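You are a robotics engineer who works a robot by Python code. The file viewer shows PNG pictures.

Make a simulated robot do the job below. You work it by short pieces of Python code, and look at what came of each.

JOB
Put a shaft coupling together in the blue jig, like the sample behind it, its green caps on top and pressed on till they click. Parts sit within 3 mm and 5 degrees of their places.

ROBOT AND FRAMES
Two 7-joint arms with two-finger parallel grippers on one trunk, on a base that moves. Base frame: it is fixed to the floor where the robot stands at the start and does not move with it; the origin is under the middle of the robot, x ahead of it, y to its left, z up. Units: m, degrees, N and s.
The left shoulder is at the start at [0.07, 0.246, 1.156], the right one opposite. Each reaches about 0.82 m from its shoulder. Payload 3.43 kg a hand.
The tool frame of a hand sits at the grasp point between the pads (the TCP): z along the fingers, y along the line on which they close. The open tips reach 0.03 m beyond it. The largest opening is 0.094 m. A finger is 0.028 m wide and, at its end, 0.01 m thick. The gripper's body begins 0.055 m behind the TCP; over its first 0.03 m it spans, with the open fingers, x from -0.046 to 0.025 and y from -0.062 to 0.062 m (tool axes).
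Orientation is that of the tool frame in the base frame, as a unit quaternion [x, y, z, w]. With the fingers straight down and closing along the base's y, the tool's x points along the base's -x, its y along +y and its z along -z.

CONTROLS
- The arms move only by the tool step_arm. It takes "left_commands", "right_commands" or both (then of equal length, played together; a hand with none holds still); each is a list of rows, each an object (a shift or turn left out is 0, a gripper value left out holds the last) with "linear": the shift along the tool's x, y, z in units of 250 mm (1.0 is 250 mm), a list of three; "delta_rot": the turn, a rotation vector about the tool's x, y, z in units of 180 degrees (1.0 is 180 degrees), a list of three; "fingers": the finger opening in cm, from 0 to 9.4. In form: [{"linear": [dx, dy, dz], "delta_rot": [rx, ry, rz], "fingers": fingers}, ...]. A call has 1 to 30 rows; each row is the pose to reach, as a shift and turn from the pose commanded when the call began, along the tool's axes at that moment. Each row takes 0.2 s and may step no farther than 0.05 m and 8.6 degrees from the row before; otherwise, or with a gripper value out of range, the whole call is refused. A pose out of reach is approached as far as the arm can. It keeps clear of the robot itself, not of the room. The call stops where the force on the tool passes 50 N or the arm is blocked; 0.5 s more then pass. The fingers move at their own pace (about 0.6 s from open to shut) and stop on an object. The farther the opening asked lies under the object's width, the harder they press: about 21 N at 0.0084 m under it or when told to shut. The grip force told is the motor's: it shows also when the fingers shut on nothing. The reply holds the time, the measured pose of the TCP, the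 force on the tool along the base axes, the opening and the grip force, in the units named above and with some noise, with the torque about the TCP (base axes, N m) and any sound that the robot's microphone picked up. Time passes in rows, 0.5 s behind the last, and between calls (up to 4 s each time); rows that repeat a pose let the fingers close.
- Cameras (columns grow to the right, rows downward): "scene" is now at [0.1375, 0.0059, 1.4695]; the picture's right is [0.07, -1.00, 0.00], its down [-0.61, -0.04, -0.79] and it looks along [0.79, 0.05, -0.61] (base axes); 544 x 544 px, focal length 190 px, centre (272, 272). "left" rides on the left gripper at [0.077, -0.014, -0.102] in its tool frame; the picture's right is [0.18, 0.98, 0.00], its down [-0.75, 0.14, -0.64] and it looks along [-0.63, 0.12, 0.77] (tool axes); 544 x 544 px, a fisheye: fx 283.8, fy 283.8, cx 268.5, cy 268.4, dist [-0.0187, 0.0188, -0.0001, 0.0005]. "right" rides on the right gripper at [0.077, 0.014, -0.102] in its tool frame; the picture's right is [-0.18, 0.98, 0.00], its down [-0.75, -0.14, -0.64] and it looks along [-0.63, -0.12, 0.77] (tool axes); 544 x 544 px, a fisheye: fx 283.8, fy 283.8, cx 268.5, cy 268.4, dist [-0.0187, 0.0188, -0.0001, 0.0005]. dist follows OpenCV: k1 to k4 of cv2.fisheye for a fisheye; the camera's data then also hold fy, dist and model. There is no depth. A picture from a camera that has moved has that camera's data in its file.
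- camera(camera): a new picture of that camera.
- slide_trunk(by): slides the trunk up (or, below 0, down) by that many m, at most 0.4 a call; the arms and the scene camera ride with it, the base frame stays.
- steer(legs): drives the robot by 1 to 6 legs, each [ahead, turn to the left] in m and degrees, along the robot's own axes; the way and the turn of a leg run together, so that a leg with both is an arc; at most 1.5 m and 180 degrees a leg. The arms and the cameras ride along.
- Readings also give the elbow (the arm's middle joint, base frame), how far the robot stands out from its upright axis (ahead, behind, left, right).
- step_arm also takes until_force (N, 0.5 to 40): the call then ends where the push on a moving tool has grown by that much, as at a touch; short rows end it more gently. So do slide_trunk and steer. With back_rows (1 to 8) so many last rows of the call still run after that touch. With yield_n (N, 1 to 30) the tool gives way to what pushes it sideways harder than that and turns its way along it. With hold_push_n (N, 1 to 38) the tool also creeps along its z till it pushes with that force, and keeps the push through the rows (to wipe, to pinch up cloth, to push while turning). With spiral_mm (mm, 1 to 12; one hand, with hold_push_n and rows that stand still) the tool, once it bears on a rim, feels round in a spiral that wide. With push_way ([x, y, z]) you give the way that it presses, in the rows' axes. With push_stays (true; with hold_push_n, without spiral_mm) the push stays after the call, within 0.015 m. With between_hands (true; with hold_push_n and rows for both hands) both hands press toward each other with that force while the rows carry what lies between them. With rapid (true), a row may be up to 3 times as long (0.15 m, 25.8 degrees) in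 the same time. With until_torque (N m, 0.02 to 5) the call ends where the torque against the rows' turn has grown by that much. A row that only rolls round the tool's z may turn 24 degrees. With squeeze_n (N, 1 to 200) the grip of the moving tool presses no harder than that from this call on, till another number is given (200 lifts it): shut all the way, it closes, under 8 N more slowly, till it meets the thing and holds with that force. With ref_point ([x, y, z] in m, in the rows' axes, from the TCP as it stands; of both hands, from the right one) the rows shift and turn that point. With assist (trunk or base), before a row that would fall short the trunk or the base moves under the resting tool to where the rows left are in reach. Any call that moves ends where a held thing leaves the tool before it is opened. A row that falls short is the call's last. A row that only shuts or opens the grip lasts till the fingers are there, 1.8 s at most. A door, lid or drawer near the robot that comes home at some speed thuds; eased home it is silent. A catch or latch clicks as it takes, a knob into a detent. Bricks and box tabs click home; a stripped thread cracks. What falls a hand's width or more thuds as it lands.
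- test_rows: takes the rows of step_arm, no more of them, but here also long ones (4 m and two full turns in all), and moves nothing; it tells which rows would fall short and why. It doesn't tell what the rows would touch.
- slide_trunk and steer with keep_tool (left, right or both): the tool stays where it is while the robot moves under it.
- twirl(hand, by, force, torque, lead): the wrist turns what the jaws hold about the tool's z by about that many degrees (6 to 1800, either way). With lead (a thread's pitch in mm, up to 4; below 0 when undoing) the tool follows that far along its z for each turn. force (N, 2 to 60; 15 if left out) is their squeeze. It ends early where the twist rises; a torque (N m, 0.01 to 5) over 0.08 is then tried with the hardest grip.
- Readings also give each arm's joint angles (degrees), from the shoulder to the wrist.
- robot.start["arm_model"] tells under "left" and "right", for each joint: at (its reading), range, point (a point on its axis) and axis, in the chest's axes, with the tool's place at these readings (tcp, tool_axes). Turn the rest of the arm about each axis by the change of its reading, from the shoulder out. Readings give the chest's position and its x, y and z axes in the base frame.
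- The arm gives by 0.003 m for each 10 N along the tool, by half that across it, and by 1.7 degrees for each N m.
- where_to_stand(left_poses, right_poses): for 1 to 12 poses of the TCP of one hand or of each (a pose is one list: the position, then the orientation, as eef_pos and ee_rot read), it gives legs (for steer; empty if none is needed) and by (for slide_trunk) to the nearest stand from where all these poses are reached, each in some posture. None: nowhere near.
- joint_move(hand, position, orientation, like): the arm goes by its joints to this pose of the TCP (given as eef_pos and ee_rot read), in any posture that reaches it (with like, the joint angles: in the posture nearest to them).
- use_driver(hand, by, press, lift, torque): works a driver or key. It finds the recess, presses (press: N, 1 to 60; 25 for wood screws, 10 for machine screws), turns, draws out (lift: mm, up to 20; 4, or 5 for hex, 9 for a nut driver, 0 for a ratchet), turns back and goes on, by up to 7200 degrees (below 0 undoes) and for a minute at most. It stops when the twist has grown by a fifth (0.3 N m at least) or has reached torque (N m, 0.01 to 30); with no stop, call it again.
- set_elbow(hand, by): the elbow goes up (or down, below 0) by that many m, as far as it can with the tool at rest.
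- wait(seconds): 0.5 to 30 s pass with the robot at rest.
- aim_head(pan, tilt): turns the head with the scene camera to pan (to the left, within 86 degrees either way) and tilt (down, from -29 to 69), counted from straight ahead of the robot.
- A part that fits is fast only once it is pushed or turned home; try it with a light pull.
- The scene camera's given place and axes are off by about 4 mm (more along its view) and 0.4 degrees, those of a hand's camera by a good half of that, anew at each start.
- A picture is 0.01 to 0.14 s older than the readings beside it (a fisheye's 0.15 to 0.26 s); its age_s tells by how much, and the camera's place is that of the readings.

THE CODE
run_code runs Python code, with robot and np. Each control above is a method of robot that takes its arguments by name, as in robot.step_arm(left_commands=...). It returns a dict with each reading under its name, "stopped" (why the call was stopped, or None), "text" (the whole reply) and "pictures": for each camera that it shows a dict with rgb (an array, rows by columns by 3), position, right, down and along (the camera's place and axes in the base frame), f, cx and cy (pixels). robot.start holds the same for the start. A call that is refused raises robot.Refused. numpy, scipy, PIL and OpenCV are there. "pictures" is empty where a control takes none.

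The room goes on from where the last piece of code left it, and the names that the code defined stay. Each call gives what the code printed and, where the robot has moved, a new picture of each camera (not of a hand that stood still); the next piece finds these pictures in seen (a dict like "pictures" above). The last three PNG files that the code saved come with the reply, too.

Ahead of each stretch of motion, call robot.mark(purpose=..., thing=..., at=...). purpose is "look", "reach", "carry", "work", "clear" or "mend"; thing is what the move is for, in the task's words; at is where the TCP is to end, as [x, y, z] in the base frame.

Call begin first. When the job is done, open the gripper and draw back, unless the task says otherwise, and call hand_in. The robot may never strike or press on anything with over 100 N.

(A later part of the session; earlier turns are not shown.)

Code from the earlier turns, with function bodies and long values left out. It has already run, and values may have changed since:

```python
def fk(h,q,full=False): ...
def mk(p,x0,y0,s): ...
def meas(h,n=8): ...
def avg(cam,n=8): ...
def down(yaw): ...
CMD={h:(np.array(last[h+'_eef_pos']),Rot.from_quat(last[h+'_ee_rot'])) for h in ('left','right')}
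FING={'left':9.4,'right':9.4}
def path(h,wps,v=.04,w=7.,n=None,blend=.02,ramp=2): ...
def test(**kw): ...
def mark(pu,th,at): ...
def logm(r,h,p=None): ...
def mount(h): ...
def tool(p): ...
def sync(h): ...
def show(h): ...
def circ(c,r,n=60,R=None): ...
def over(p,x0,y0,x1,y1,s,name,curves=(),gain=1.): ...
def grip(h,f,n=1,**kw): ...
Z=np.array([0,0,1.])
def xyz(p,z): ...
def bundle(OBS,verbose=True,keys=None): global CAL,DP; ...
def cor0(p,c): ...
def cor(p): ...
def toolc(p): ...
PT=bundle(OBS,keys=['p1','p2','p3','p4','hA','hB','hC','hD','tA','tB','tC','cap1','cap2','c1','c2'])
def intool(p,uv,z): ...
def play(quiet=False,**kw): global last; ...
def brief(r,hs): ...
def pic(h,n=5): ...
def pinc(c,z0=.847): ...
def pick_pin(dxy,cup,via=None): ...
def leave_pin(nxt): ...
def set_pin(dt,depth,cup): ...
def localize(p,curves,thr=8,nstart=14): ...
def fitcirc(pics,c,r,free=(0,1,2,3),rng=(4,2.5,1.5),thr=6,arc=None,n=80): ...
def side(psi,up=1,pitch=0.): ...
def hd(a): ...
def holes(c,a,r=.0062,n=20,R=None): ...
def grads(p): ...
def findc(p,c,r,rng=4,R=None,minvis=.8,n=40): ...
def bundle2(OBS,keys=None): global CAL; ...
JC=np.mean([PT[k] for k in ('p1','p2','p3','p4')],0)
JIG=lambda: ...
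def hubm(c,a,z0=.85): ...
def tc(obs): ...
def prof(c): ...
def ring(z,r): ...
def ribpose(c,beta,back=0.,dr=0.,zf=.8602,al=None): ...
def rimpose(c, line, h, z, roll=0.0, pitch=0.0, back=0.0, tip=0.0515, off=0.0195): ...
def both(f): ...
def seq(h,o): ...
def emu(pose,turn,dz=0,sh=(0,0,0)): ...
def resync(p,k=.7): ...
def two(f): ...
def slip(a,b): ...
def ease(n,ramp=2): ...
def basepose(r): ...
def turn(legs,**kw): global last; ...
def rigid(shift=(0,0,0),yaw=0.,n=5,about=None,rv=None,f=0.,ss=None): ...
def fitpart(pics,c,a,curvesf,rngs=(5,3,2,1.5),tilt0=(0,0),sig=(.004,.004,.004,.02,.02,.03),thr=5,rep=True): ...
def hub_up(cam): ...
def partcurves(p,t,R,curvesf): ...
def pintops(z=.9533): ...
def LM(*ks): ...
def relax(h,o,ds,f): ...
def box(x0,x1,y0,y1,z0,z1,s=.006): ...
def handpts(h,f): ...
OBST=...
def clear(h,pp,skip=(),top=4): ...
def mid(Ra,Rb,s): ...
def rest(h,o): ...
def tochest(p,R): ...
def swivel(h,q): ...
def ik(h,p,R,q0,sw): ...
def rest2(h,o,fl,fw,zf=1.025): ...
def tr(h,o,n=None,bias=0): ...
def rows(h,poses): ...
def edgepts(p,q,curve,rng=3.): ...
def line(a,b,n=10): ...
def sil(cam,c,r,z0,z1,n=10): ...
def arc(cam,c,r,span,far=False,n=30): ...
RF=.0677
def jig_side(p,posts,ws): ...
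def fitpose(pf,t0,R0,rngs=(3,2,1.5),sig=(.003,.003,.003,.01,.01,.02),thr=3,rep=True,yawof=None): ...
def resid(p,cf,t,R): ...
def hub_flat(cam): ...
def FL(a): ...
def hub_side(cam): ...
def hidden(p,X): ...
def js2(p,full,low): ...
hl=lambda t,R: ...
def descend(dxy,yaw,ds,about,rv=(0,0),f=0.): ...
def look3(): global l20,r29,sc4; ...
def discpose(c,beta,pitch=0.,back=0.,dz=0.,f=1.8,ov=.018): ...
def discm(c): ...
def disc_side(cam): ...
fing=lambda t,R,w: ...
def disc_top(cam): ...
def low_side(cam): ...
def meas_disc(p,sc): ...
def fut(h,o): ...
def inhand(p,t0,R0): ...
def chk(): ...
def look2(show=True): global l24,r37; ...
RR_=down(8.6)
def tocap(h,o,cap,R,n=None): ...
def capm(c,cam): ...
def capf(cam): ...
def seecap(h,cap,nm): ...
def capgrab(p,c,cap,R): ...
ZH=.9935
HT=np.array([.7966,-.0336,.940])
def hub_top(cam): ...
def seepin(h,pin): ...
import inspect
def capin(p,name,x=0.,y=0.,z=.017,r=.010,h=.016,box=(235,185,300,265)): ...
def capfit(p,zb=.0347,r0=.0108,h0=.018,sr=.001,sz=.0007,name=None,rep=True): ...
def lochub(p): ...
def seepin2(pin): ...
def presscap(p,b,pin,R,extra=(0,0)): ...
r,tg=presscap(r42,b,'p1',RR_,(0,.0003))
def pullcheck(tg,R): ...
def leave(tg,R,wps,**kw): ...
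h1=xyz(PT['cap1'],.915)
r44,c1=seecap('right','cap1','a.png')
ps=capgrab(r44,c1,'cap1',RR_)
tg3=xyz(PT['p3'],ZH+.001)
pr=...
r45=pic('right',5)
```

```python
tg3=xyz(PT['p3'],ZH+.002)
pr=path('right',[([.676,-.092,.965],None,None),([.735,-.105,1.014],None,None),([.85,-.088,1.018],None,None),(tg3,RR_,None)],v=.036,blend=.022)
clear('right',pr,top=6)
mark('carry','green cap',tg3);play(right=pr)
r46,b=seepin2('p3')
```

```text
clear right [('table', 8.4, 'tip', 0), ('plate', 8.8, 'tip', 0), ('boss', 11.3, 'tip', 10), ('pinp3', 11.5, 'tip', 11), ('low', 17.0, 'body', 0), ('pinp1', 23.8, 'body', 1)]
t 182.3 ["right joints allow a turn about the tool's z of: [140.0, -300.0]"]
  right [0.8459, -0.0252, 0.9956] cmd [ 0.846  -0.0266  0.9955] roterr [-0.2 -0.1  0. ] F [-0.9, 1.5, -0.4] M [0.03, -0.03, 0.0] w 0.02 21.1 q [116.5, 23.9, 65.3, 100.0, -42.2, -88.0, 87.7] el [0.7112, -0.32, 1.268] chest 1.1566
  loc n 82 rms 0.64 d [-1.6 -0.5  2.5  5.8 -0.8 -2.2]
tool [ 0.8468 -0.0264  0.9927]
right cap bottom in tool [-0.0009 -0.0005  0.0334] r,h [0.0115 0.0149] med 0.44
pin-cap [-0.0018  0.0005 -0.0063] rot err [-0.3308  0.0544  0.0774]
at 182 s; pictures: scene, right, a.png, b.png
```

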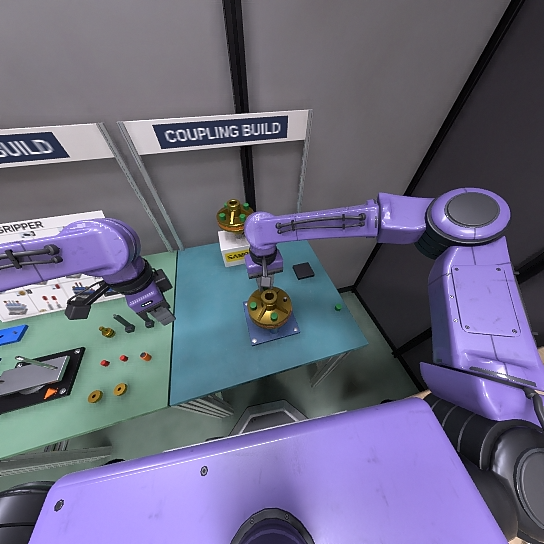

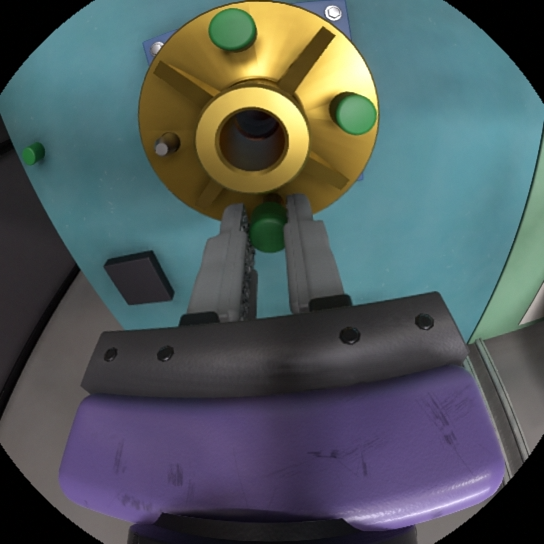

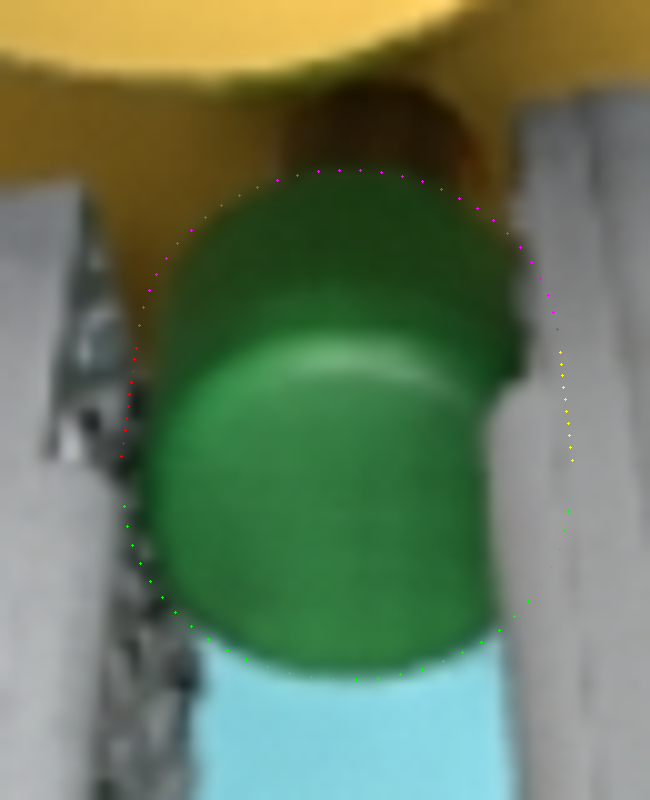

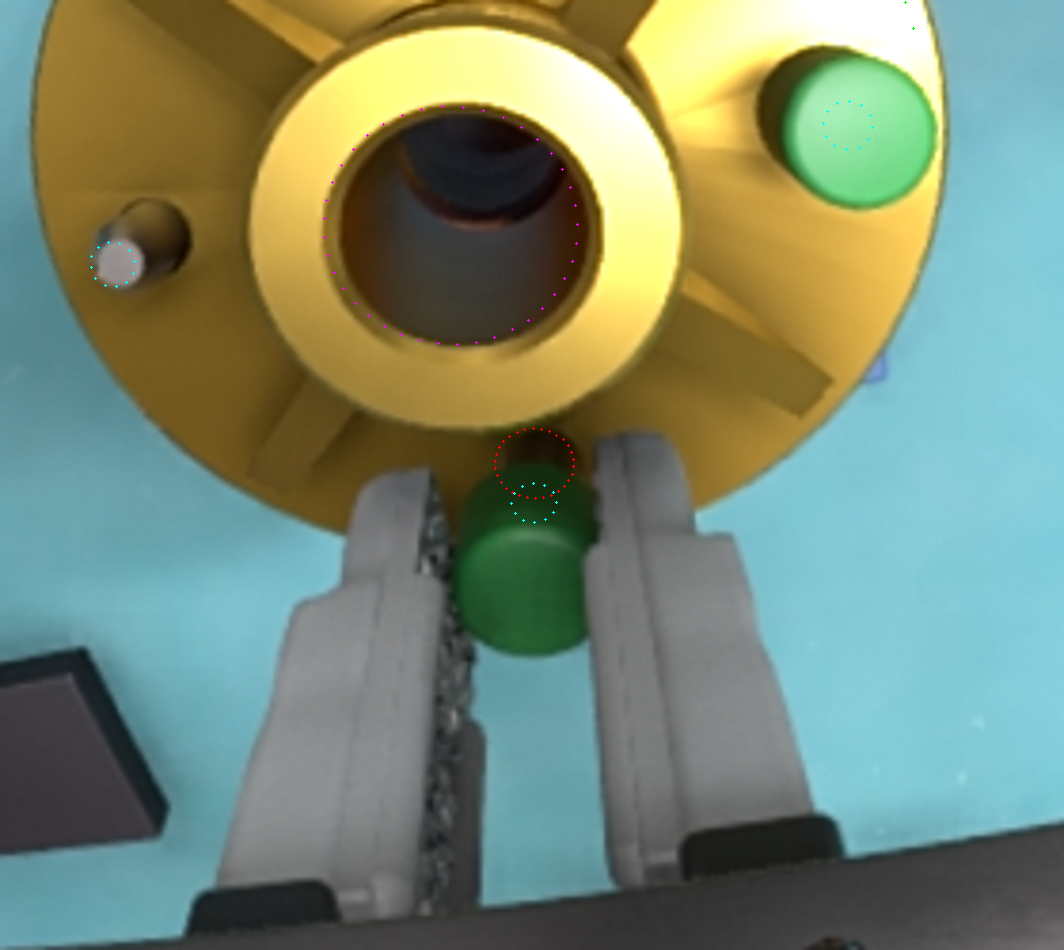

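```python
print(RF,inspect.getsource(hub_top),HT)
p=r46
cs=[circ(xyz(HT,.9395),RF,90),circ(PT['w1'],.0066,28) if 0 else circ(min((PT[k] for k in ('w1','w2','w3','w4')),key=lambda w:w[0]),.0066,28),circ(xyz(PT['p2'],.953),.0032,16),circ(xyz(PT['p1'],.957),.0102,30),circ(xyz(PT['p4'],.957),.0102,30)]
tt,RR=localize(p,cs,thr=4);print(tt)
b=tt+RR.apply([0,-.0004,.0335]);print('pin-cap',xyz(PT['p3'],.953)-b)
over(p,130,0,390,260,4,'b.png',cs+[circ(xyz(PT['p3'],.940),.0062,30),circ(xyz(PT['p3'],.940),.0055,30),circ(xyz(HT,.9835),.0225,60)],gain=1.2)
over(p,245,180,295,230,16,'a.png',[circ(xyz(PT['p3'],.940),.0062,30),circ(xyz(PT['p3'],.940),.0055,30),circ(b,.0105)],gain=2.5)
```

```text
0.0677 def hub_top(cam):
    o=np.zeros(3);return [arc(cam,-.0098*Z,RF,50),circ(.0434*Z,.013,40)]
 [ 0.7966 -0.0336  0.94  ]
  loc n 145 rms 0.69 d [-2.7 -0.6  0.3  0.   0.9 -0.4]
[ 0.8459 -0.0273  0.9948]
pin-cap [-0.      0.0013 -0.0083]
at 182 s; pictures: b.png, a.png
```

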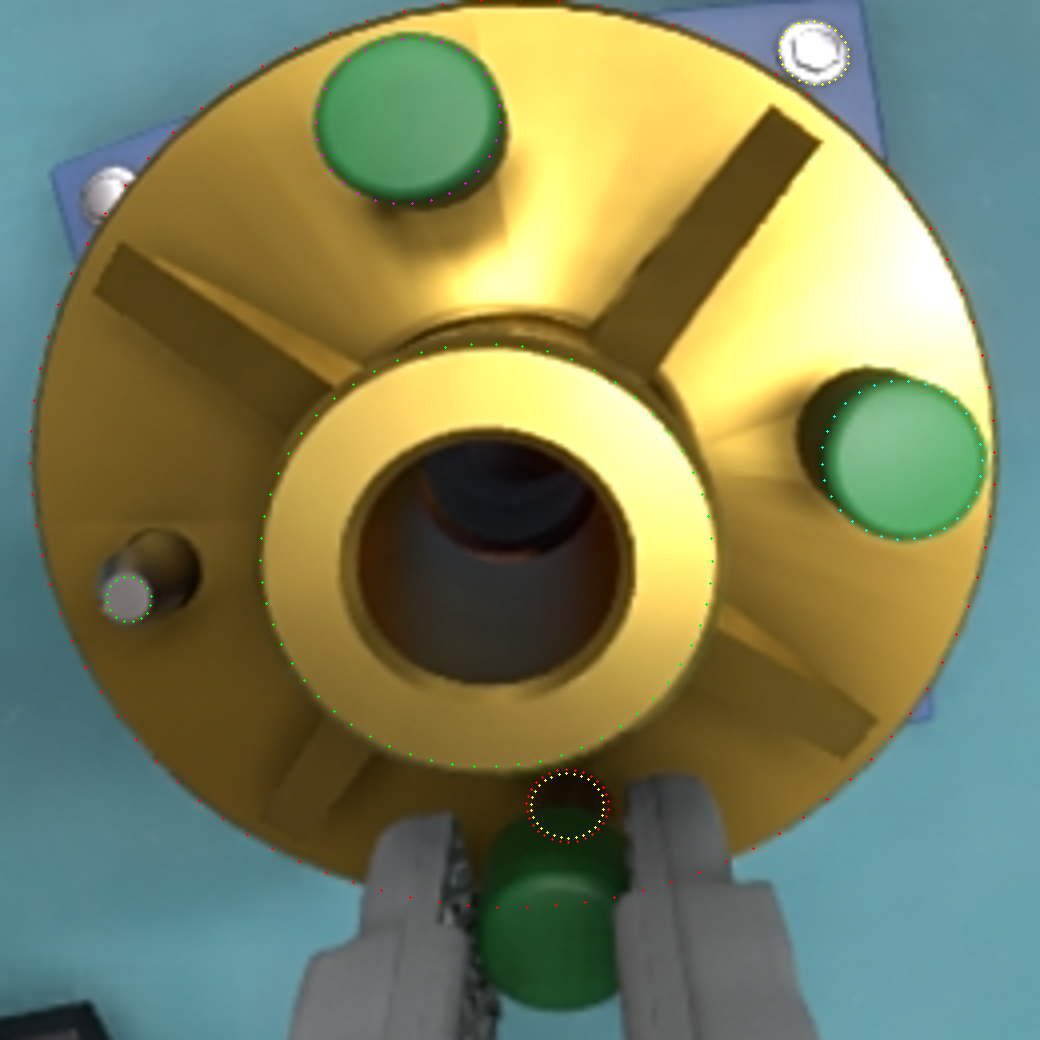

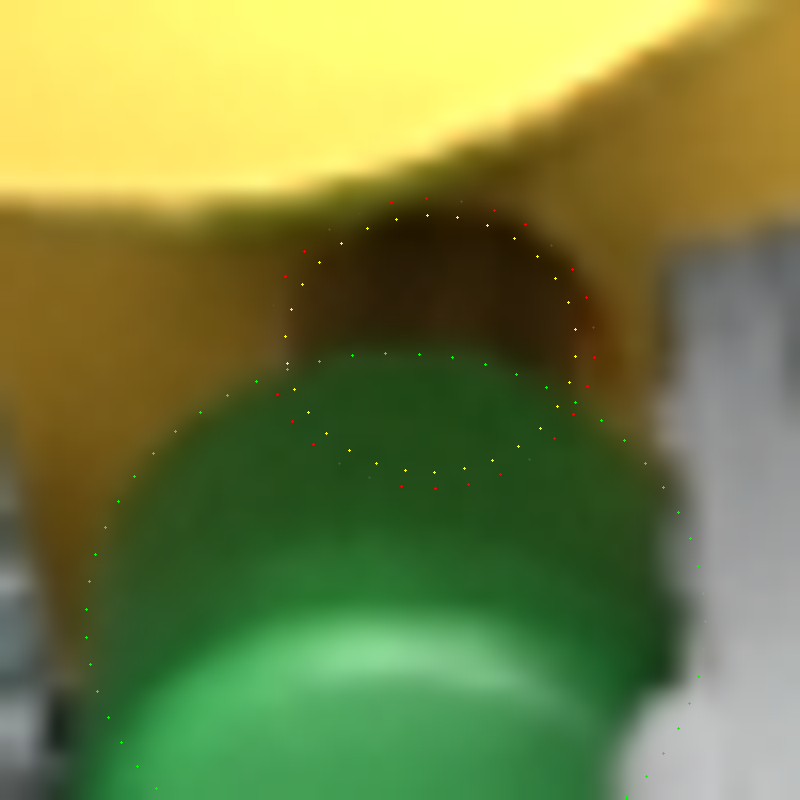

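```python
r,tg=presscap(r46,b,'p3',RR_,(0,-.0003))
snap='snap' in r['text'] or 'click' in r['text']
if snap and not r['stopped']: fz=pullcheck(tg,RR_)
r47=pic('right',6);over(r47,130,0,400,290,3.5,'a.png',gain=1.3)
```

```text
t 184.5 ["right joints allow a turn about the tool's z of: [130.0, -300.0]", 'heard: snap']
  right [0.8464, -0.0259, 0.9758] cmd [ 0.846  -0.0265  0.9665] roterr [-0.2 -0.2 -0.1] F [0.2, -5.9, 13.3] M [-0.21, -0.03, -0.03] w 0.02 20.9 q [113.7, 23.6, 64.9, 99.7, -45.5, -86.2, 87.7] el [0.7141, -0.321, 1.256] chest 1.1569
t 185.1 ["right joints allow a turn about the tool's z of: [130.0, -300.0]"]
  right [0.8467, -0.0258, 0.9759] cmd [ 0.846  -0.0265  0.9765] roterr [-0.2 -0.1 -0.1] F [0.4, -3.4, -5.3] M [-0.11, -0.09, 0.03] w 0.02 21.3 q [114.1, 23.5, 64.7, 99.9, -45.0, -86.3, 87.7] el [0.7164, -0.3173, 1.2583] chest 1.1556
at 185 s; pictures: scene, right, a.png
```

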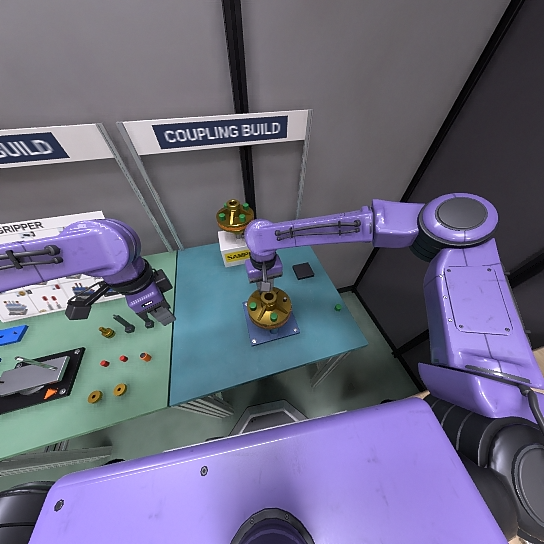

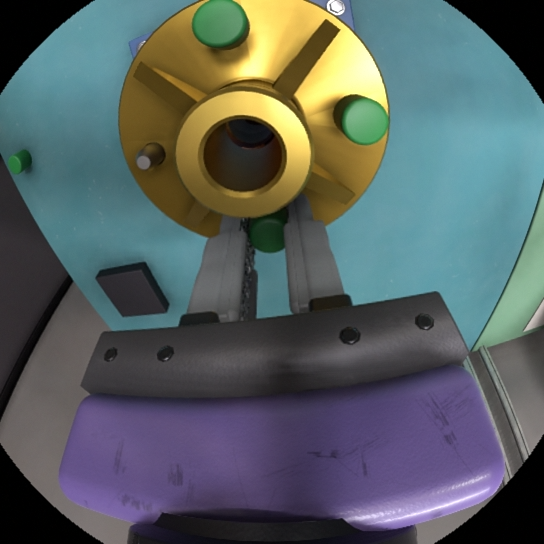

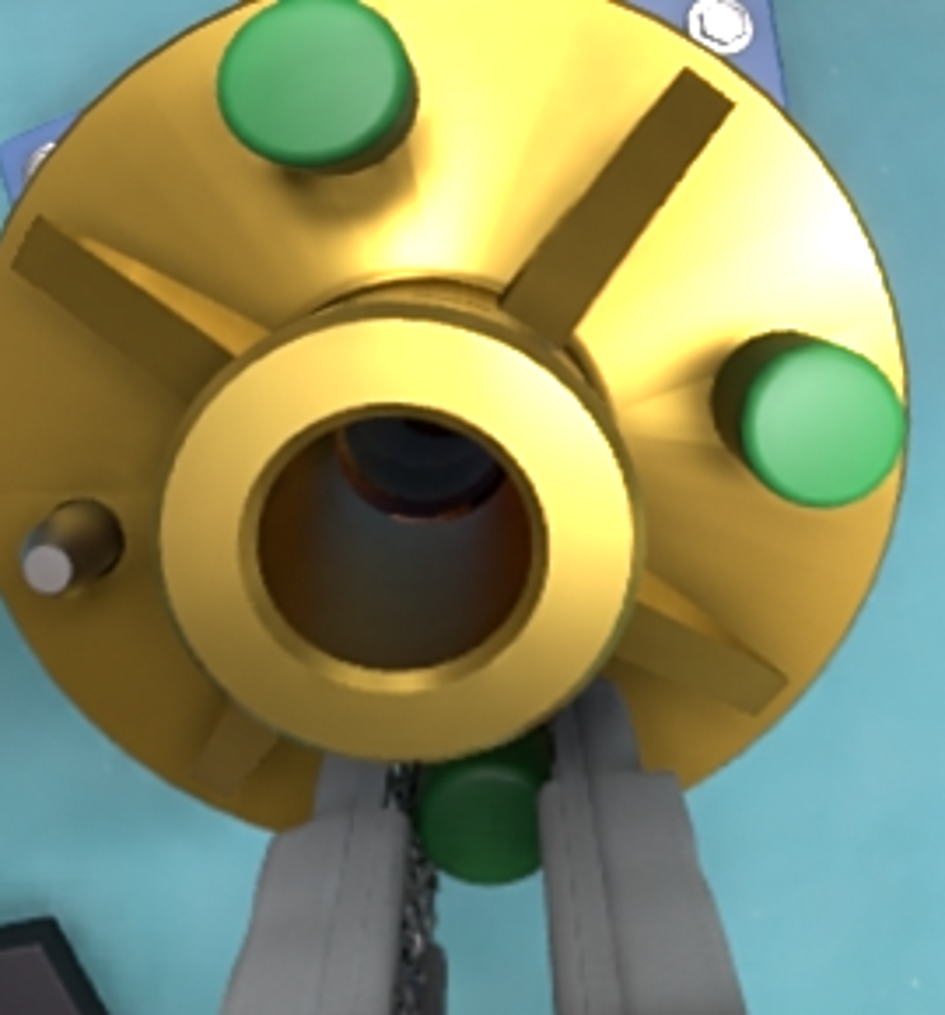

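```python
OBST['pinp3']=(PT['p3'][:2],.0106,.9,.9575)
R3_=down(58);R2_=down(98.6)
h3=xyz(PT['cap3'],.915)
pr=leave(tg,RR_,[(xyz(tg+.005*hd(8.6),1.016),None,None),([.851,-.075,1.014],down(16),3.0),(xyz(h3+[.002,.01,0],.95),R3_,3.6),(h3,None,3.6)],v=.034,blend=.012)
print(len(pr),[np.round(p[0],4) for p in pr])
mark('clear','green cap',pr[0][0]);play(right=pr[:1])
m=clear('right',pr[1:]);t_=test(right=pr[1:]);print(t_)
```

```text
13 [array([ 0.846 , -0.0265,  0.9765]), array([ 0.8473, -0.0263,  0.9865]), array([ 0.8498, -0.0279,  1.0066]), array([ 0.8509, -0.0518,  1.0148]), array([ 0.8484, -0.0842,  1.0105]), array([ 0.8412, -0.1152,  1.0006]), array([ 0.8336, -0.1461,  0.9903]), array([ 0.8261, -0.177 ,  0.98  ]), array([ 0.8186, -0.2079,  0.9697]), array([ 0.811 , -0.2387,  0.9594]), array([ 0.8046, -0.2654,  0.9449]), array([ 0.8028, -0.2737,  0.9256]), array([ 0.8022, -0.2768,  0.915 ])]
t 186.7 ['left_mean force: [0.18, -0.15, -0.29]', 'right_mean force: [0.6, -0.45, -0.81]', "right joints allow a turn about the tool's z of: [140.0, -300.0]"]
  right [0.8467, -0.0258, 0.9759] cmd [ 0.846  -0.0265  0.9765] roterr [-0.2 -0.2 -0.1] F [0.4, 0.0, 0.1] M [0.0, 0.01, 0.03] w 0.0281 0.2 q [114.1, 23.6, 64.6, 99.9, -45.1, -86.0, 87.5] el [0.714, -0.3206, 1.2587] chest 1.1566
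  clear right [('pinp3', 3.3, 'tip', 0), ('low', 11.5, 'tip', 0), ('boss', 11.8, 'tip', 2), ('cap3', 21.2, 'tip', 11)]
every row is in reach
every row is in reach
at 187 s; pictures: scene, right
```

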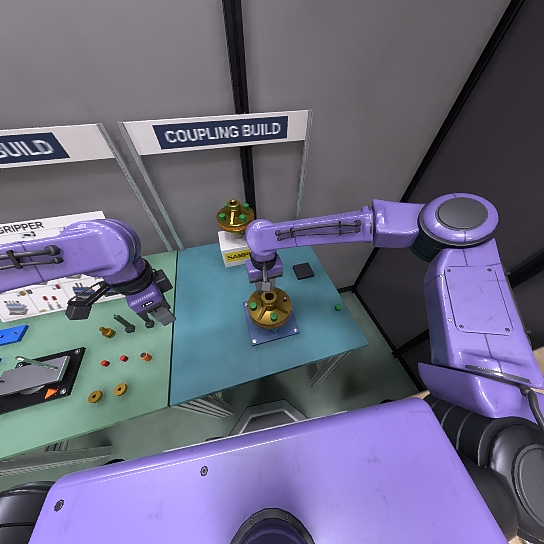

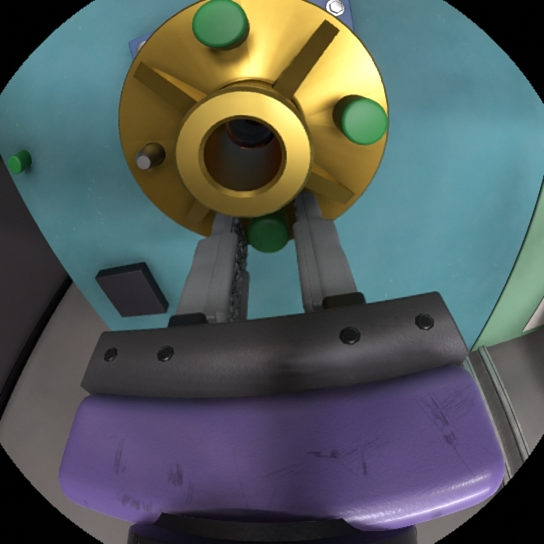

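```python
mark('reach','green cap',PT['cap3']+.018*Z);play(right=pr[1:])
r48,c3=seecap('right','cap3','a.png')
```

```text
t 189.6 ["right joints allow a turn about the tool's z of: [150.0, -190.0]"]
  right [0.7996, -0.2741, 0.9169] cmd [ 0.8022 -0.2768  0.915 ] roterr [-0.  -0.2  0.2] F [0.2, -0.2, -0.3] M [0.04, -0.01, 0.01] w 0.0374 0.0 q [109.4, 74.1, 60.2, 123.0, -64.0, -92.9, 20.1] el [0.5691, -0.5087, 1.1754] chest 1.1565
right cap [ 0.8022 -0.278   0.8684] map [ 0.8022 -0.2768  0.8647] tool [ 0.801  -0.2738  0.9155] rel [ 0.0012 -0.0042 -0.0471] rot [ 0.0383 -0.1468  0.0033]
at 190 s; pictures: scene, right, a.png
```

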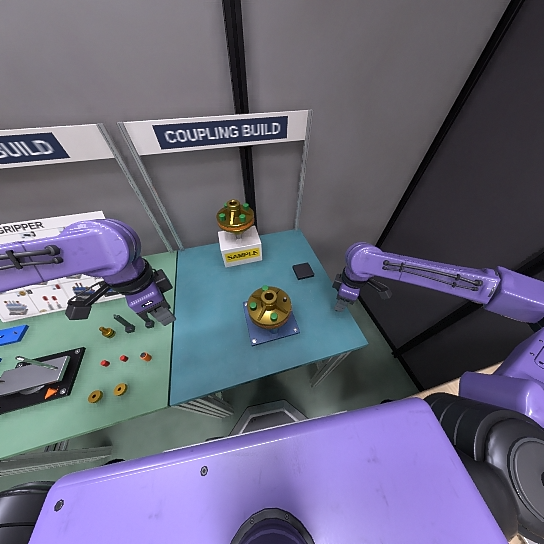

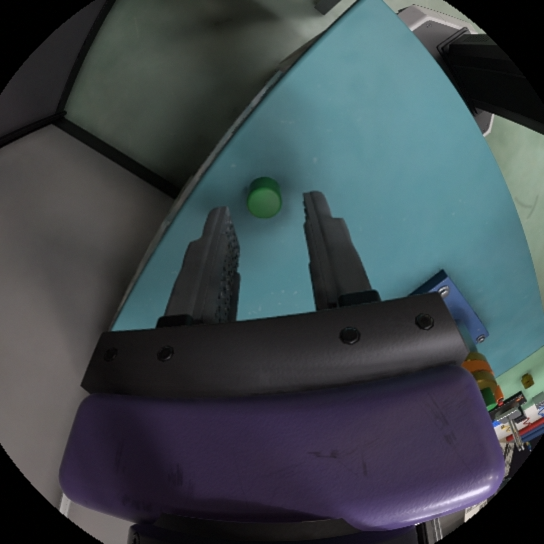

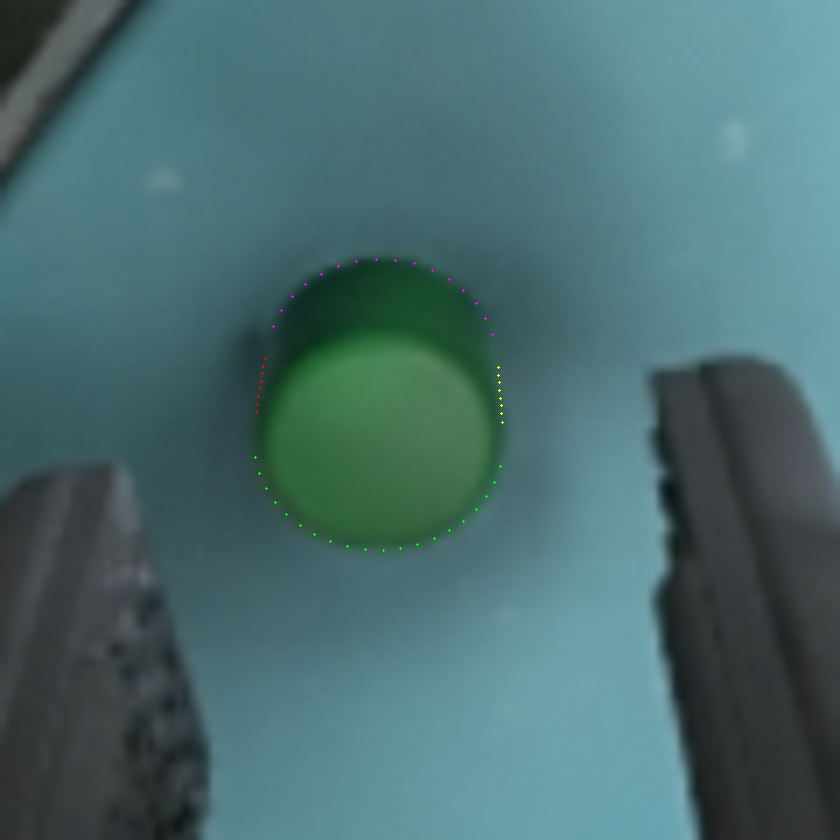

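```python
cp=cor(r48)['position'];c3b=cp+(c3-cp)*(.8652-cp[2])/(c3[2]-cp[2]);print(c3b)
ps=capgrab(r48,c3b,'cap3',R3_)
clear('right',ps,skip=('cap3',))
play(right=ps)
OBST.pop('cap3',None)
tg2=xyz(PT['p2'],ZH+.002)
pr=path('right',[([.8025,-.272,.925],None,None),([.811,-.15,1.008],down(93),None),(tg2,R2_,None)],v=.036,blend=.022)
print(len(pr),[np.round(p[0],4) for p in pr]);clear('right',pr,top=6);test(right=pr+[(xyz(tg2,.9665),R2_,0.)])
r49=pic('right',5);x3=capfit(r49,zb=.0335,r0=.0105,h0=.0175,sr=.0003,name='a.png')
```

```text
[ 0.8034 -0.2769  0.8652]
  clear right [('table', 2.7, 'tip', 3), ('plate', 100.6, 'body', 3), ('low', 108.7, 'body', 2), ('pad', 114.8, 'body', 3)]
t 191.3 ["right joints allow a turn about the tool's z of: [150.0, -190.0]"]
  right [0.8029, -0.2782, 0.8843] cmd [ 0.8022 -0.2768  0.8827] roterr [-0.1 -0.1  0.2] F [0.0, 0.1, -0.3] M [0.01, -0.02, 0.0] w 0.0201 20.8 q [102.7, 73.3, 61.4, 121.0, -69.6, -88.1, 18.0] el [0.5779, -0.5058, 1.1664] chest 1.1564
11 [array([ 0.8023, -0.2755,  0.8933]), array([ 0.8025, -0.2715,  0.9133]), array([ 0.8036, -0.2566,  0.9348]), array([ 0.8051, -0.2352,  0.9501]), array([ 0.8066, -0.2133,  0.965 ]), array([ 0.8081, -0.1914,  0.9799]), array([ 0.8096, -0.1694,  0.9945]), array([ 0.8099, -0.145 ,  1.004 ]), array([ 0.8075, -0.1149,  1.0014]), array([ 0.8055, -0.0939,  0.9975]), array([ 0.8044, -0.0833,  0.9955])]
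  clear right [('table', 8.0, 'tip', 0), ('pinp2', 11.5, 'tip', 10), ('boss', 12.4, 'tip', 10), ('low', 25.5, 'tip', 10), ('pinp3', 43.6, 'tip', 10), ('pinp1', 43.9, 'tip', 10)]
every row is in reach
right cap bottom in tool [-0.0005 -0.0005  0.0335] r,h [0.0105 0.0175] med 0.22
at 191 s; pictures: scene, right, a.png
```

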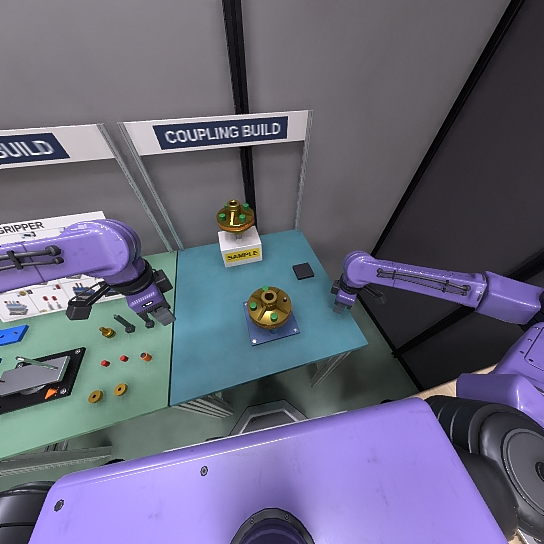

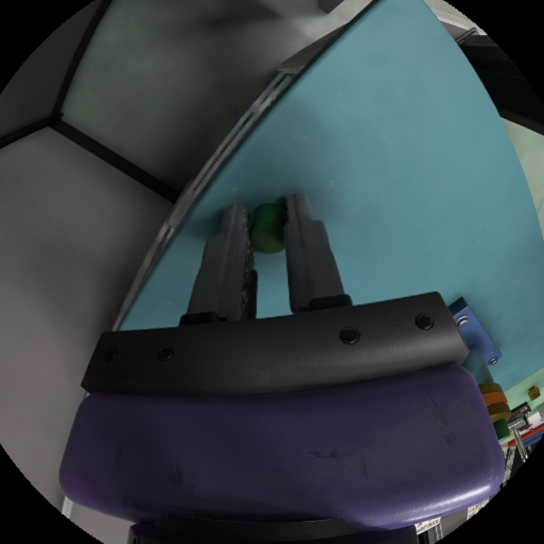

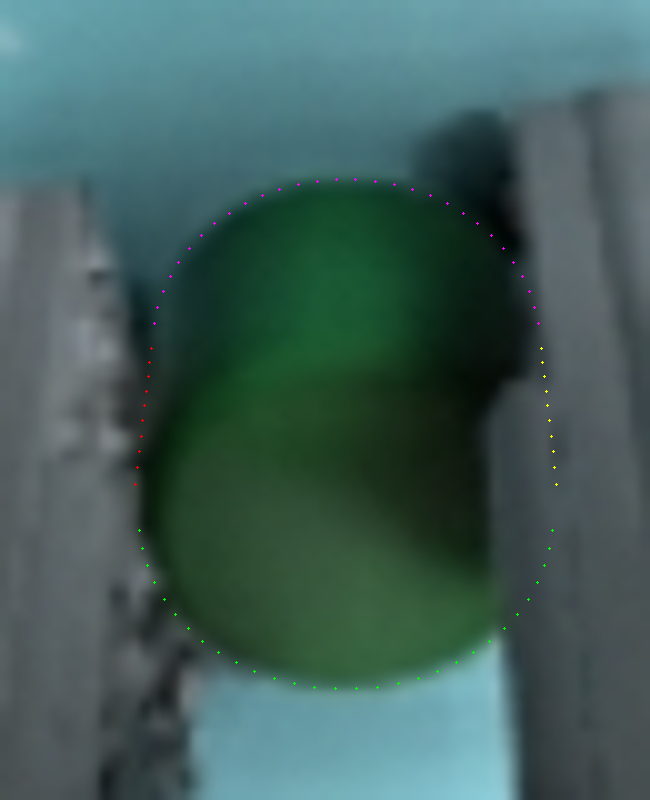

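```python
mark('carry','green cap',tg2);play(right=pr)
r50,b=seepin2('p2');tt,RR=toolc(r50);b=tt+RR.apply(x3[:3]);print('pin-cap',xyz(PT['p2'],.953)-b)
over(r50,245,180,295,230,16,'a.png',[circ(xyz(PT['p2'],.940),.0062,30),circ(xyz(PT['p2'],.940),.0055,30),circ(b,.0105)],gain=2.2)
```

```text
t 194.1 ["right joints allow a turn about the tool's z of: [240.0, -220.0]"]
  right [0.805, -0.0843, 0.9964] cmd [ 0.8044 -0.0833  0.9955] roterr [-0.1  0.2 -0. ] F [0.2, -0.4, 0.0] M [0.06, -0.01, -0.04] w 0.0201 20.7 q [110.3, 40.4, 73.9, 115.1, -47.2, -97.5, 5.5] el [0.6869, -0.3978, 1.2294] chest 1.156
  loc n 85 rms 0.59 d [ 1.6 -1.7  1.4 -0.7 -0.9  0.6]
tool [ 0.8027 -0.0845  0.9955]
right cap bottom in tool [-0.0005 -0.0004  0.0334] r,h [0.0105 0.0179] med 0.41
pin-cap [ 0.0015  0.0006 -0.0091] rot err [-0.0168  0.2375 -0.1588]
pin-cap [ 0.0014  0.0006 -0.0091]
at 194 s; pictures: scene, right, b.png, a.png
```

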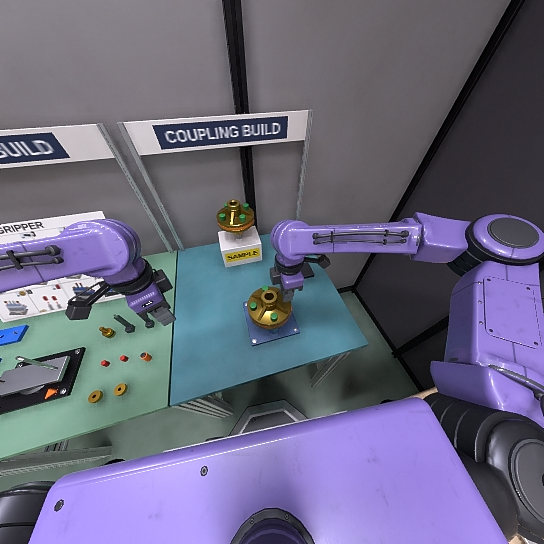

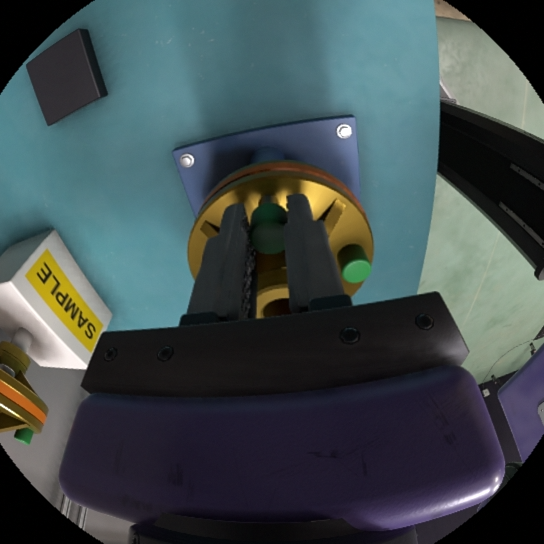

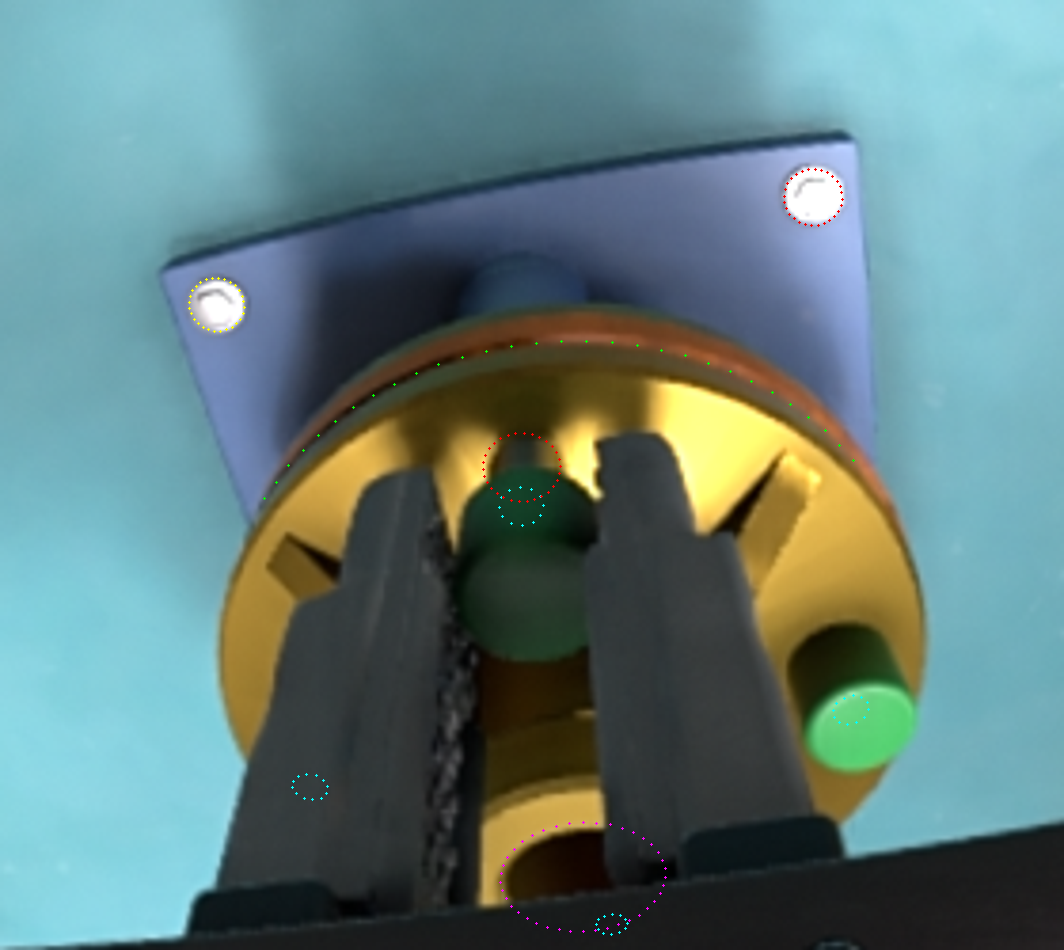

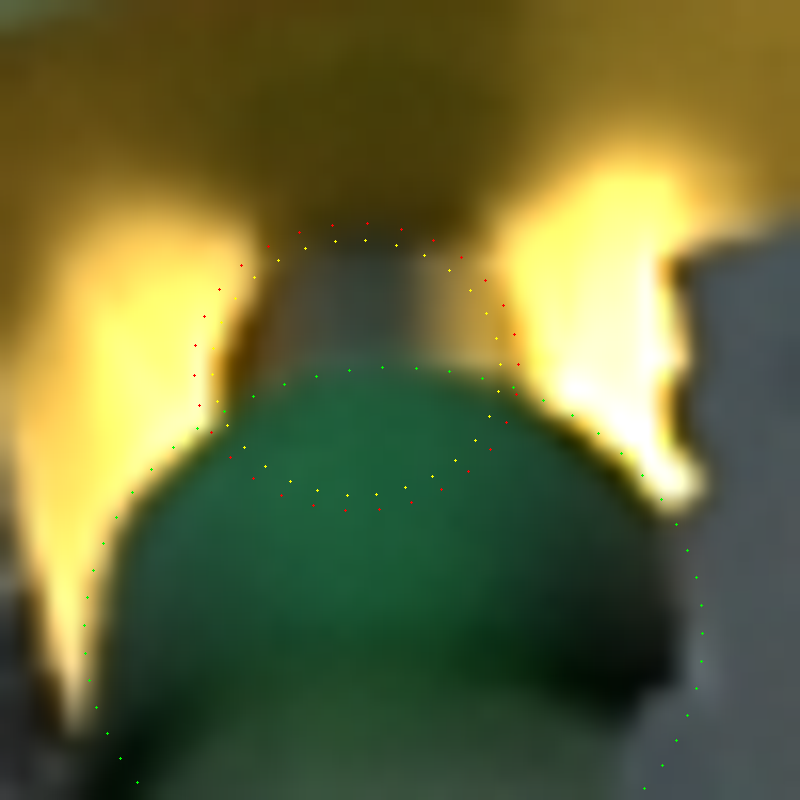

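```python
r,tg=presscap(r50,b,'p2',R2_,(-.0007,0))
snap='snap' in r['text'] or 'click' in r['text']
if snap and not r['stopped']: fz=pullcheck(tg,R2_)
r51=pic('right',6);over(r51,130,80,410,330,3.5,'a.png',gain=1.3)
```

```text
t 196.1 ["right joints allow a turn about the tool's z of: [240.0, -210.0]", 'heard: snap']
  right [0.8057, -0.0835, 0.9759] cmd [ 0.8032 -0.0839  0.9665] roterr [ 0.1 -0.2 -0. ] F [-3.5, -3.8, 15.9] M [-0.08, 0.12, -0.03] w 0.0201 21.0 q [107.1, 40.1, 73.4, 115.0, -51.6, -95.5, 5.2] el [0.6917, -0.3935, 1.2188] chest 1.1572
t 196.7 ["right joints allow a turn about the tool's z of: [240.0, -210.0]"]
  right [0.8062, -0.0836, 0.976] cmd [ 0.8032 -0.0839  0.9765] roterr [-0.1  0.2 -0. ] F [-5.4, 0.3, -5.0] M [0.09, 0.14, 0.01] w 0.0201 21.1 q [107.5, 40.2, 73.2, 115.1, -51.0, -95.5, 5.1] el [0.6937, -0.3964, 1.2207] chest 1.1558
at 197 s; pictures: scene, right, a.png
```

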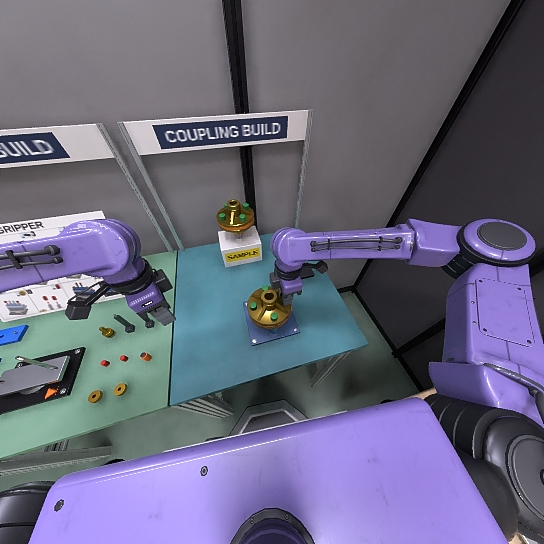

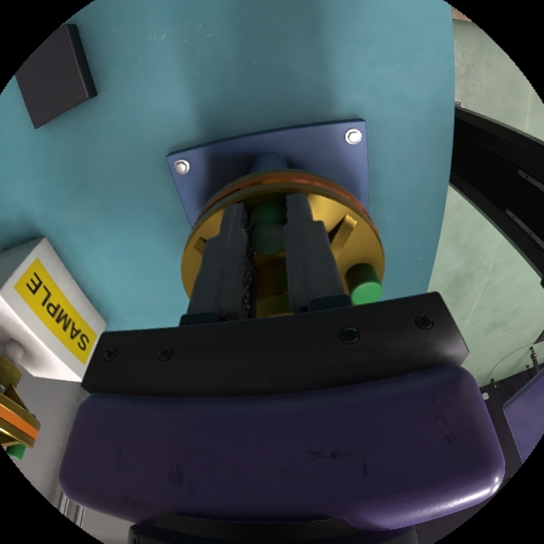

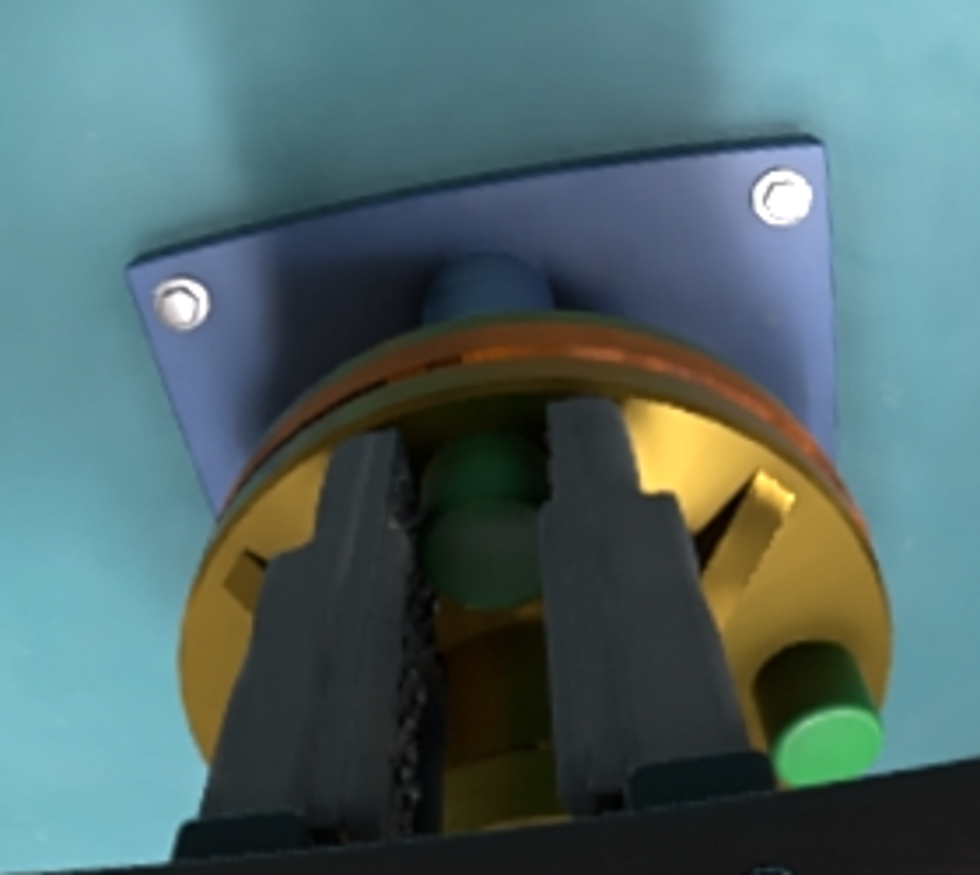

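```python
OBST['pinp2']=(PT['p2'][:2],.0106,.9,.9575)
REND=np.array([.83,-.21,1.05])
pr=leave(tg,R2_,[(xyz(tg-.005*hd(98.6),1.006),None,None),(REND,down(30),4.0)],v=.03,w=7.8,blend=.012)
mark('clear','green cap',REND);play(right=pr[:1],quiet=True)
m=clear('right',pr[1:]);t_=test(right=pr[1:])
if m>.002 and 'every row' in t_: play(right=pr[1:])
r52=pic('right',8);sc9=pic('scene',10)
over(r52,0,0,544,544,1.8,'a.png',gain=1.3);over(sc9,200,190,360,350,6,'b.png',gain=1.2)
```

```text
clear right [('pinp2', 2.2, 'tip', 0), ('low', 10.8, 'tip', 0), ('boss', 13.3, 'fin', 0), ('pinp1', 34.1, 'tip', 0)]
every row is in reach
t 200.6 ["right joints allow a turn about the tool's z of: [200.0, -270.0]"]
  right [0.8339, -0.2097, 1.0519] cmd [ 0.83 -0.21  1.05] roterr [ 0.3 -0.4  0.1] F [-0.8, 0.1, -0.2] M [0.01, 0.02, 0.0] w 0.0403 0.1 q [129.3, 57.3, 59.7, 114.3, -38.0, -102.8, 55.5] el [0.6103, -0.4675, 1.2567] chest 1.1556
at 201 s; pictures: scene, right, a.png, b.png
```

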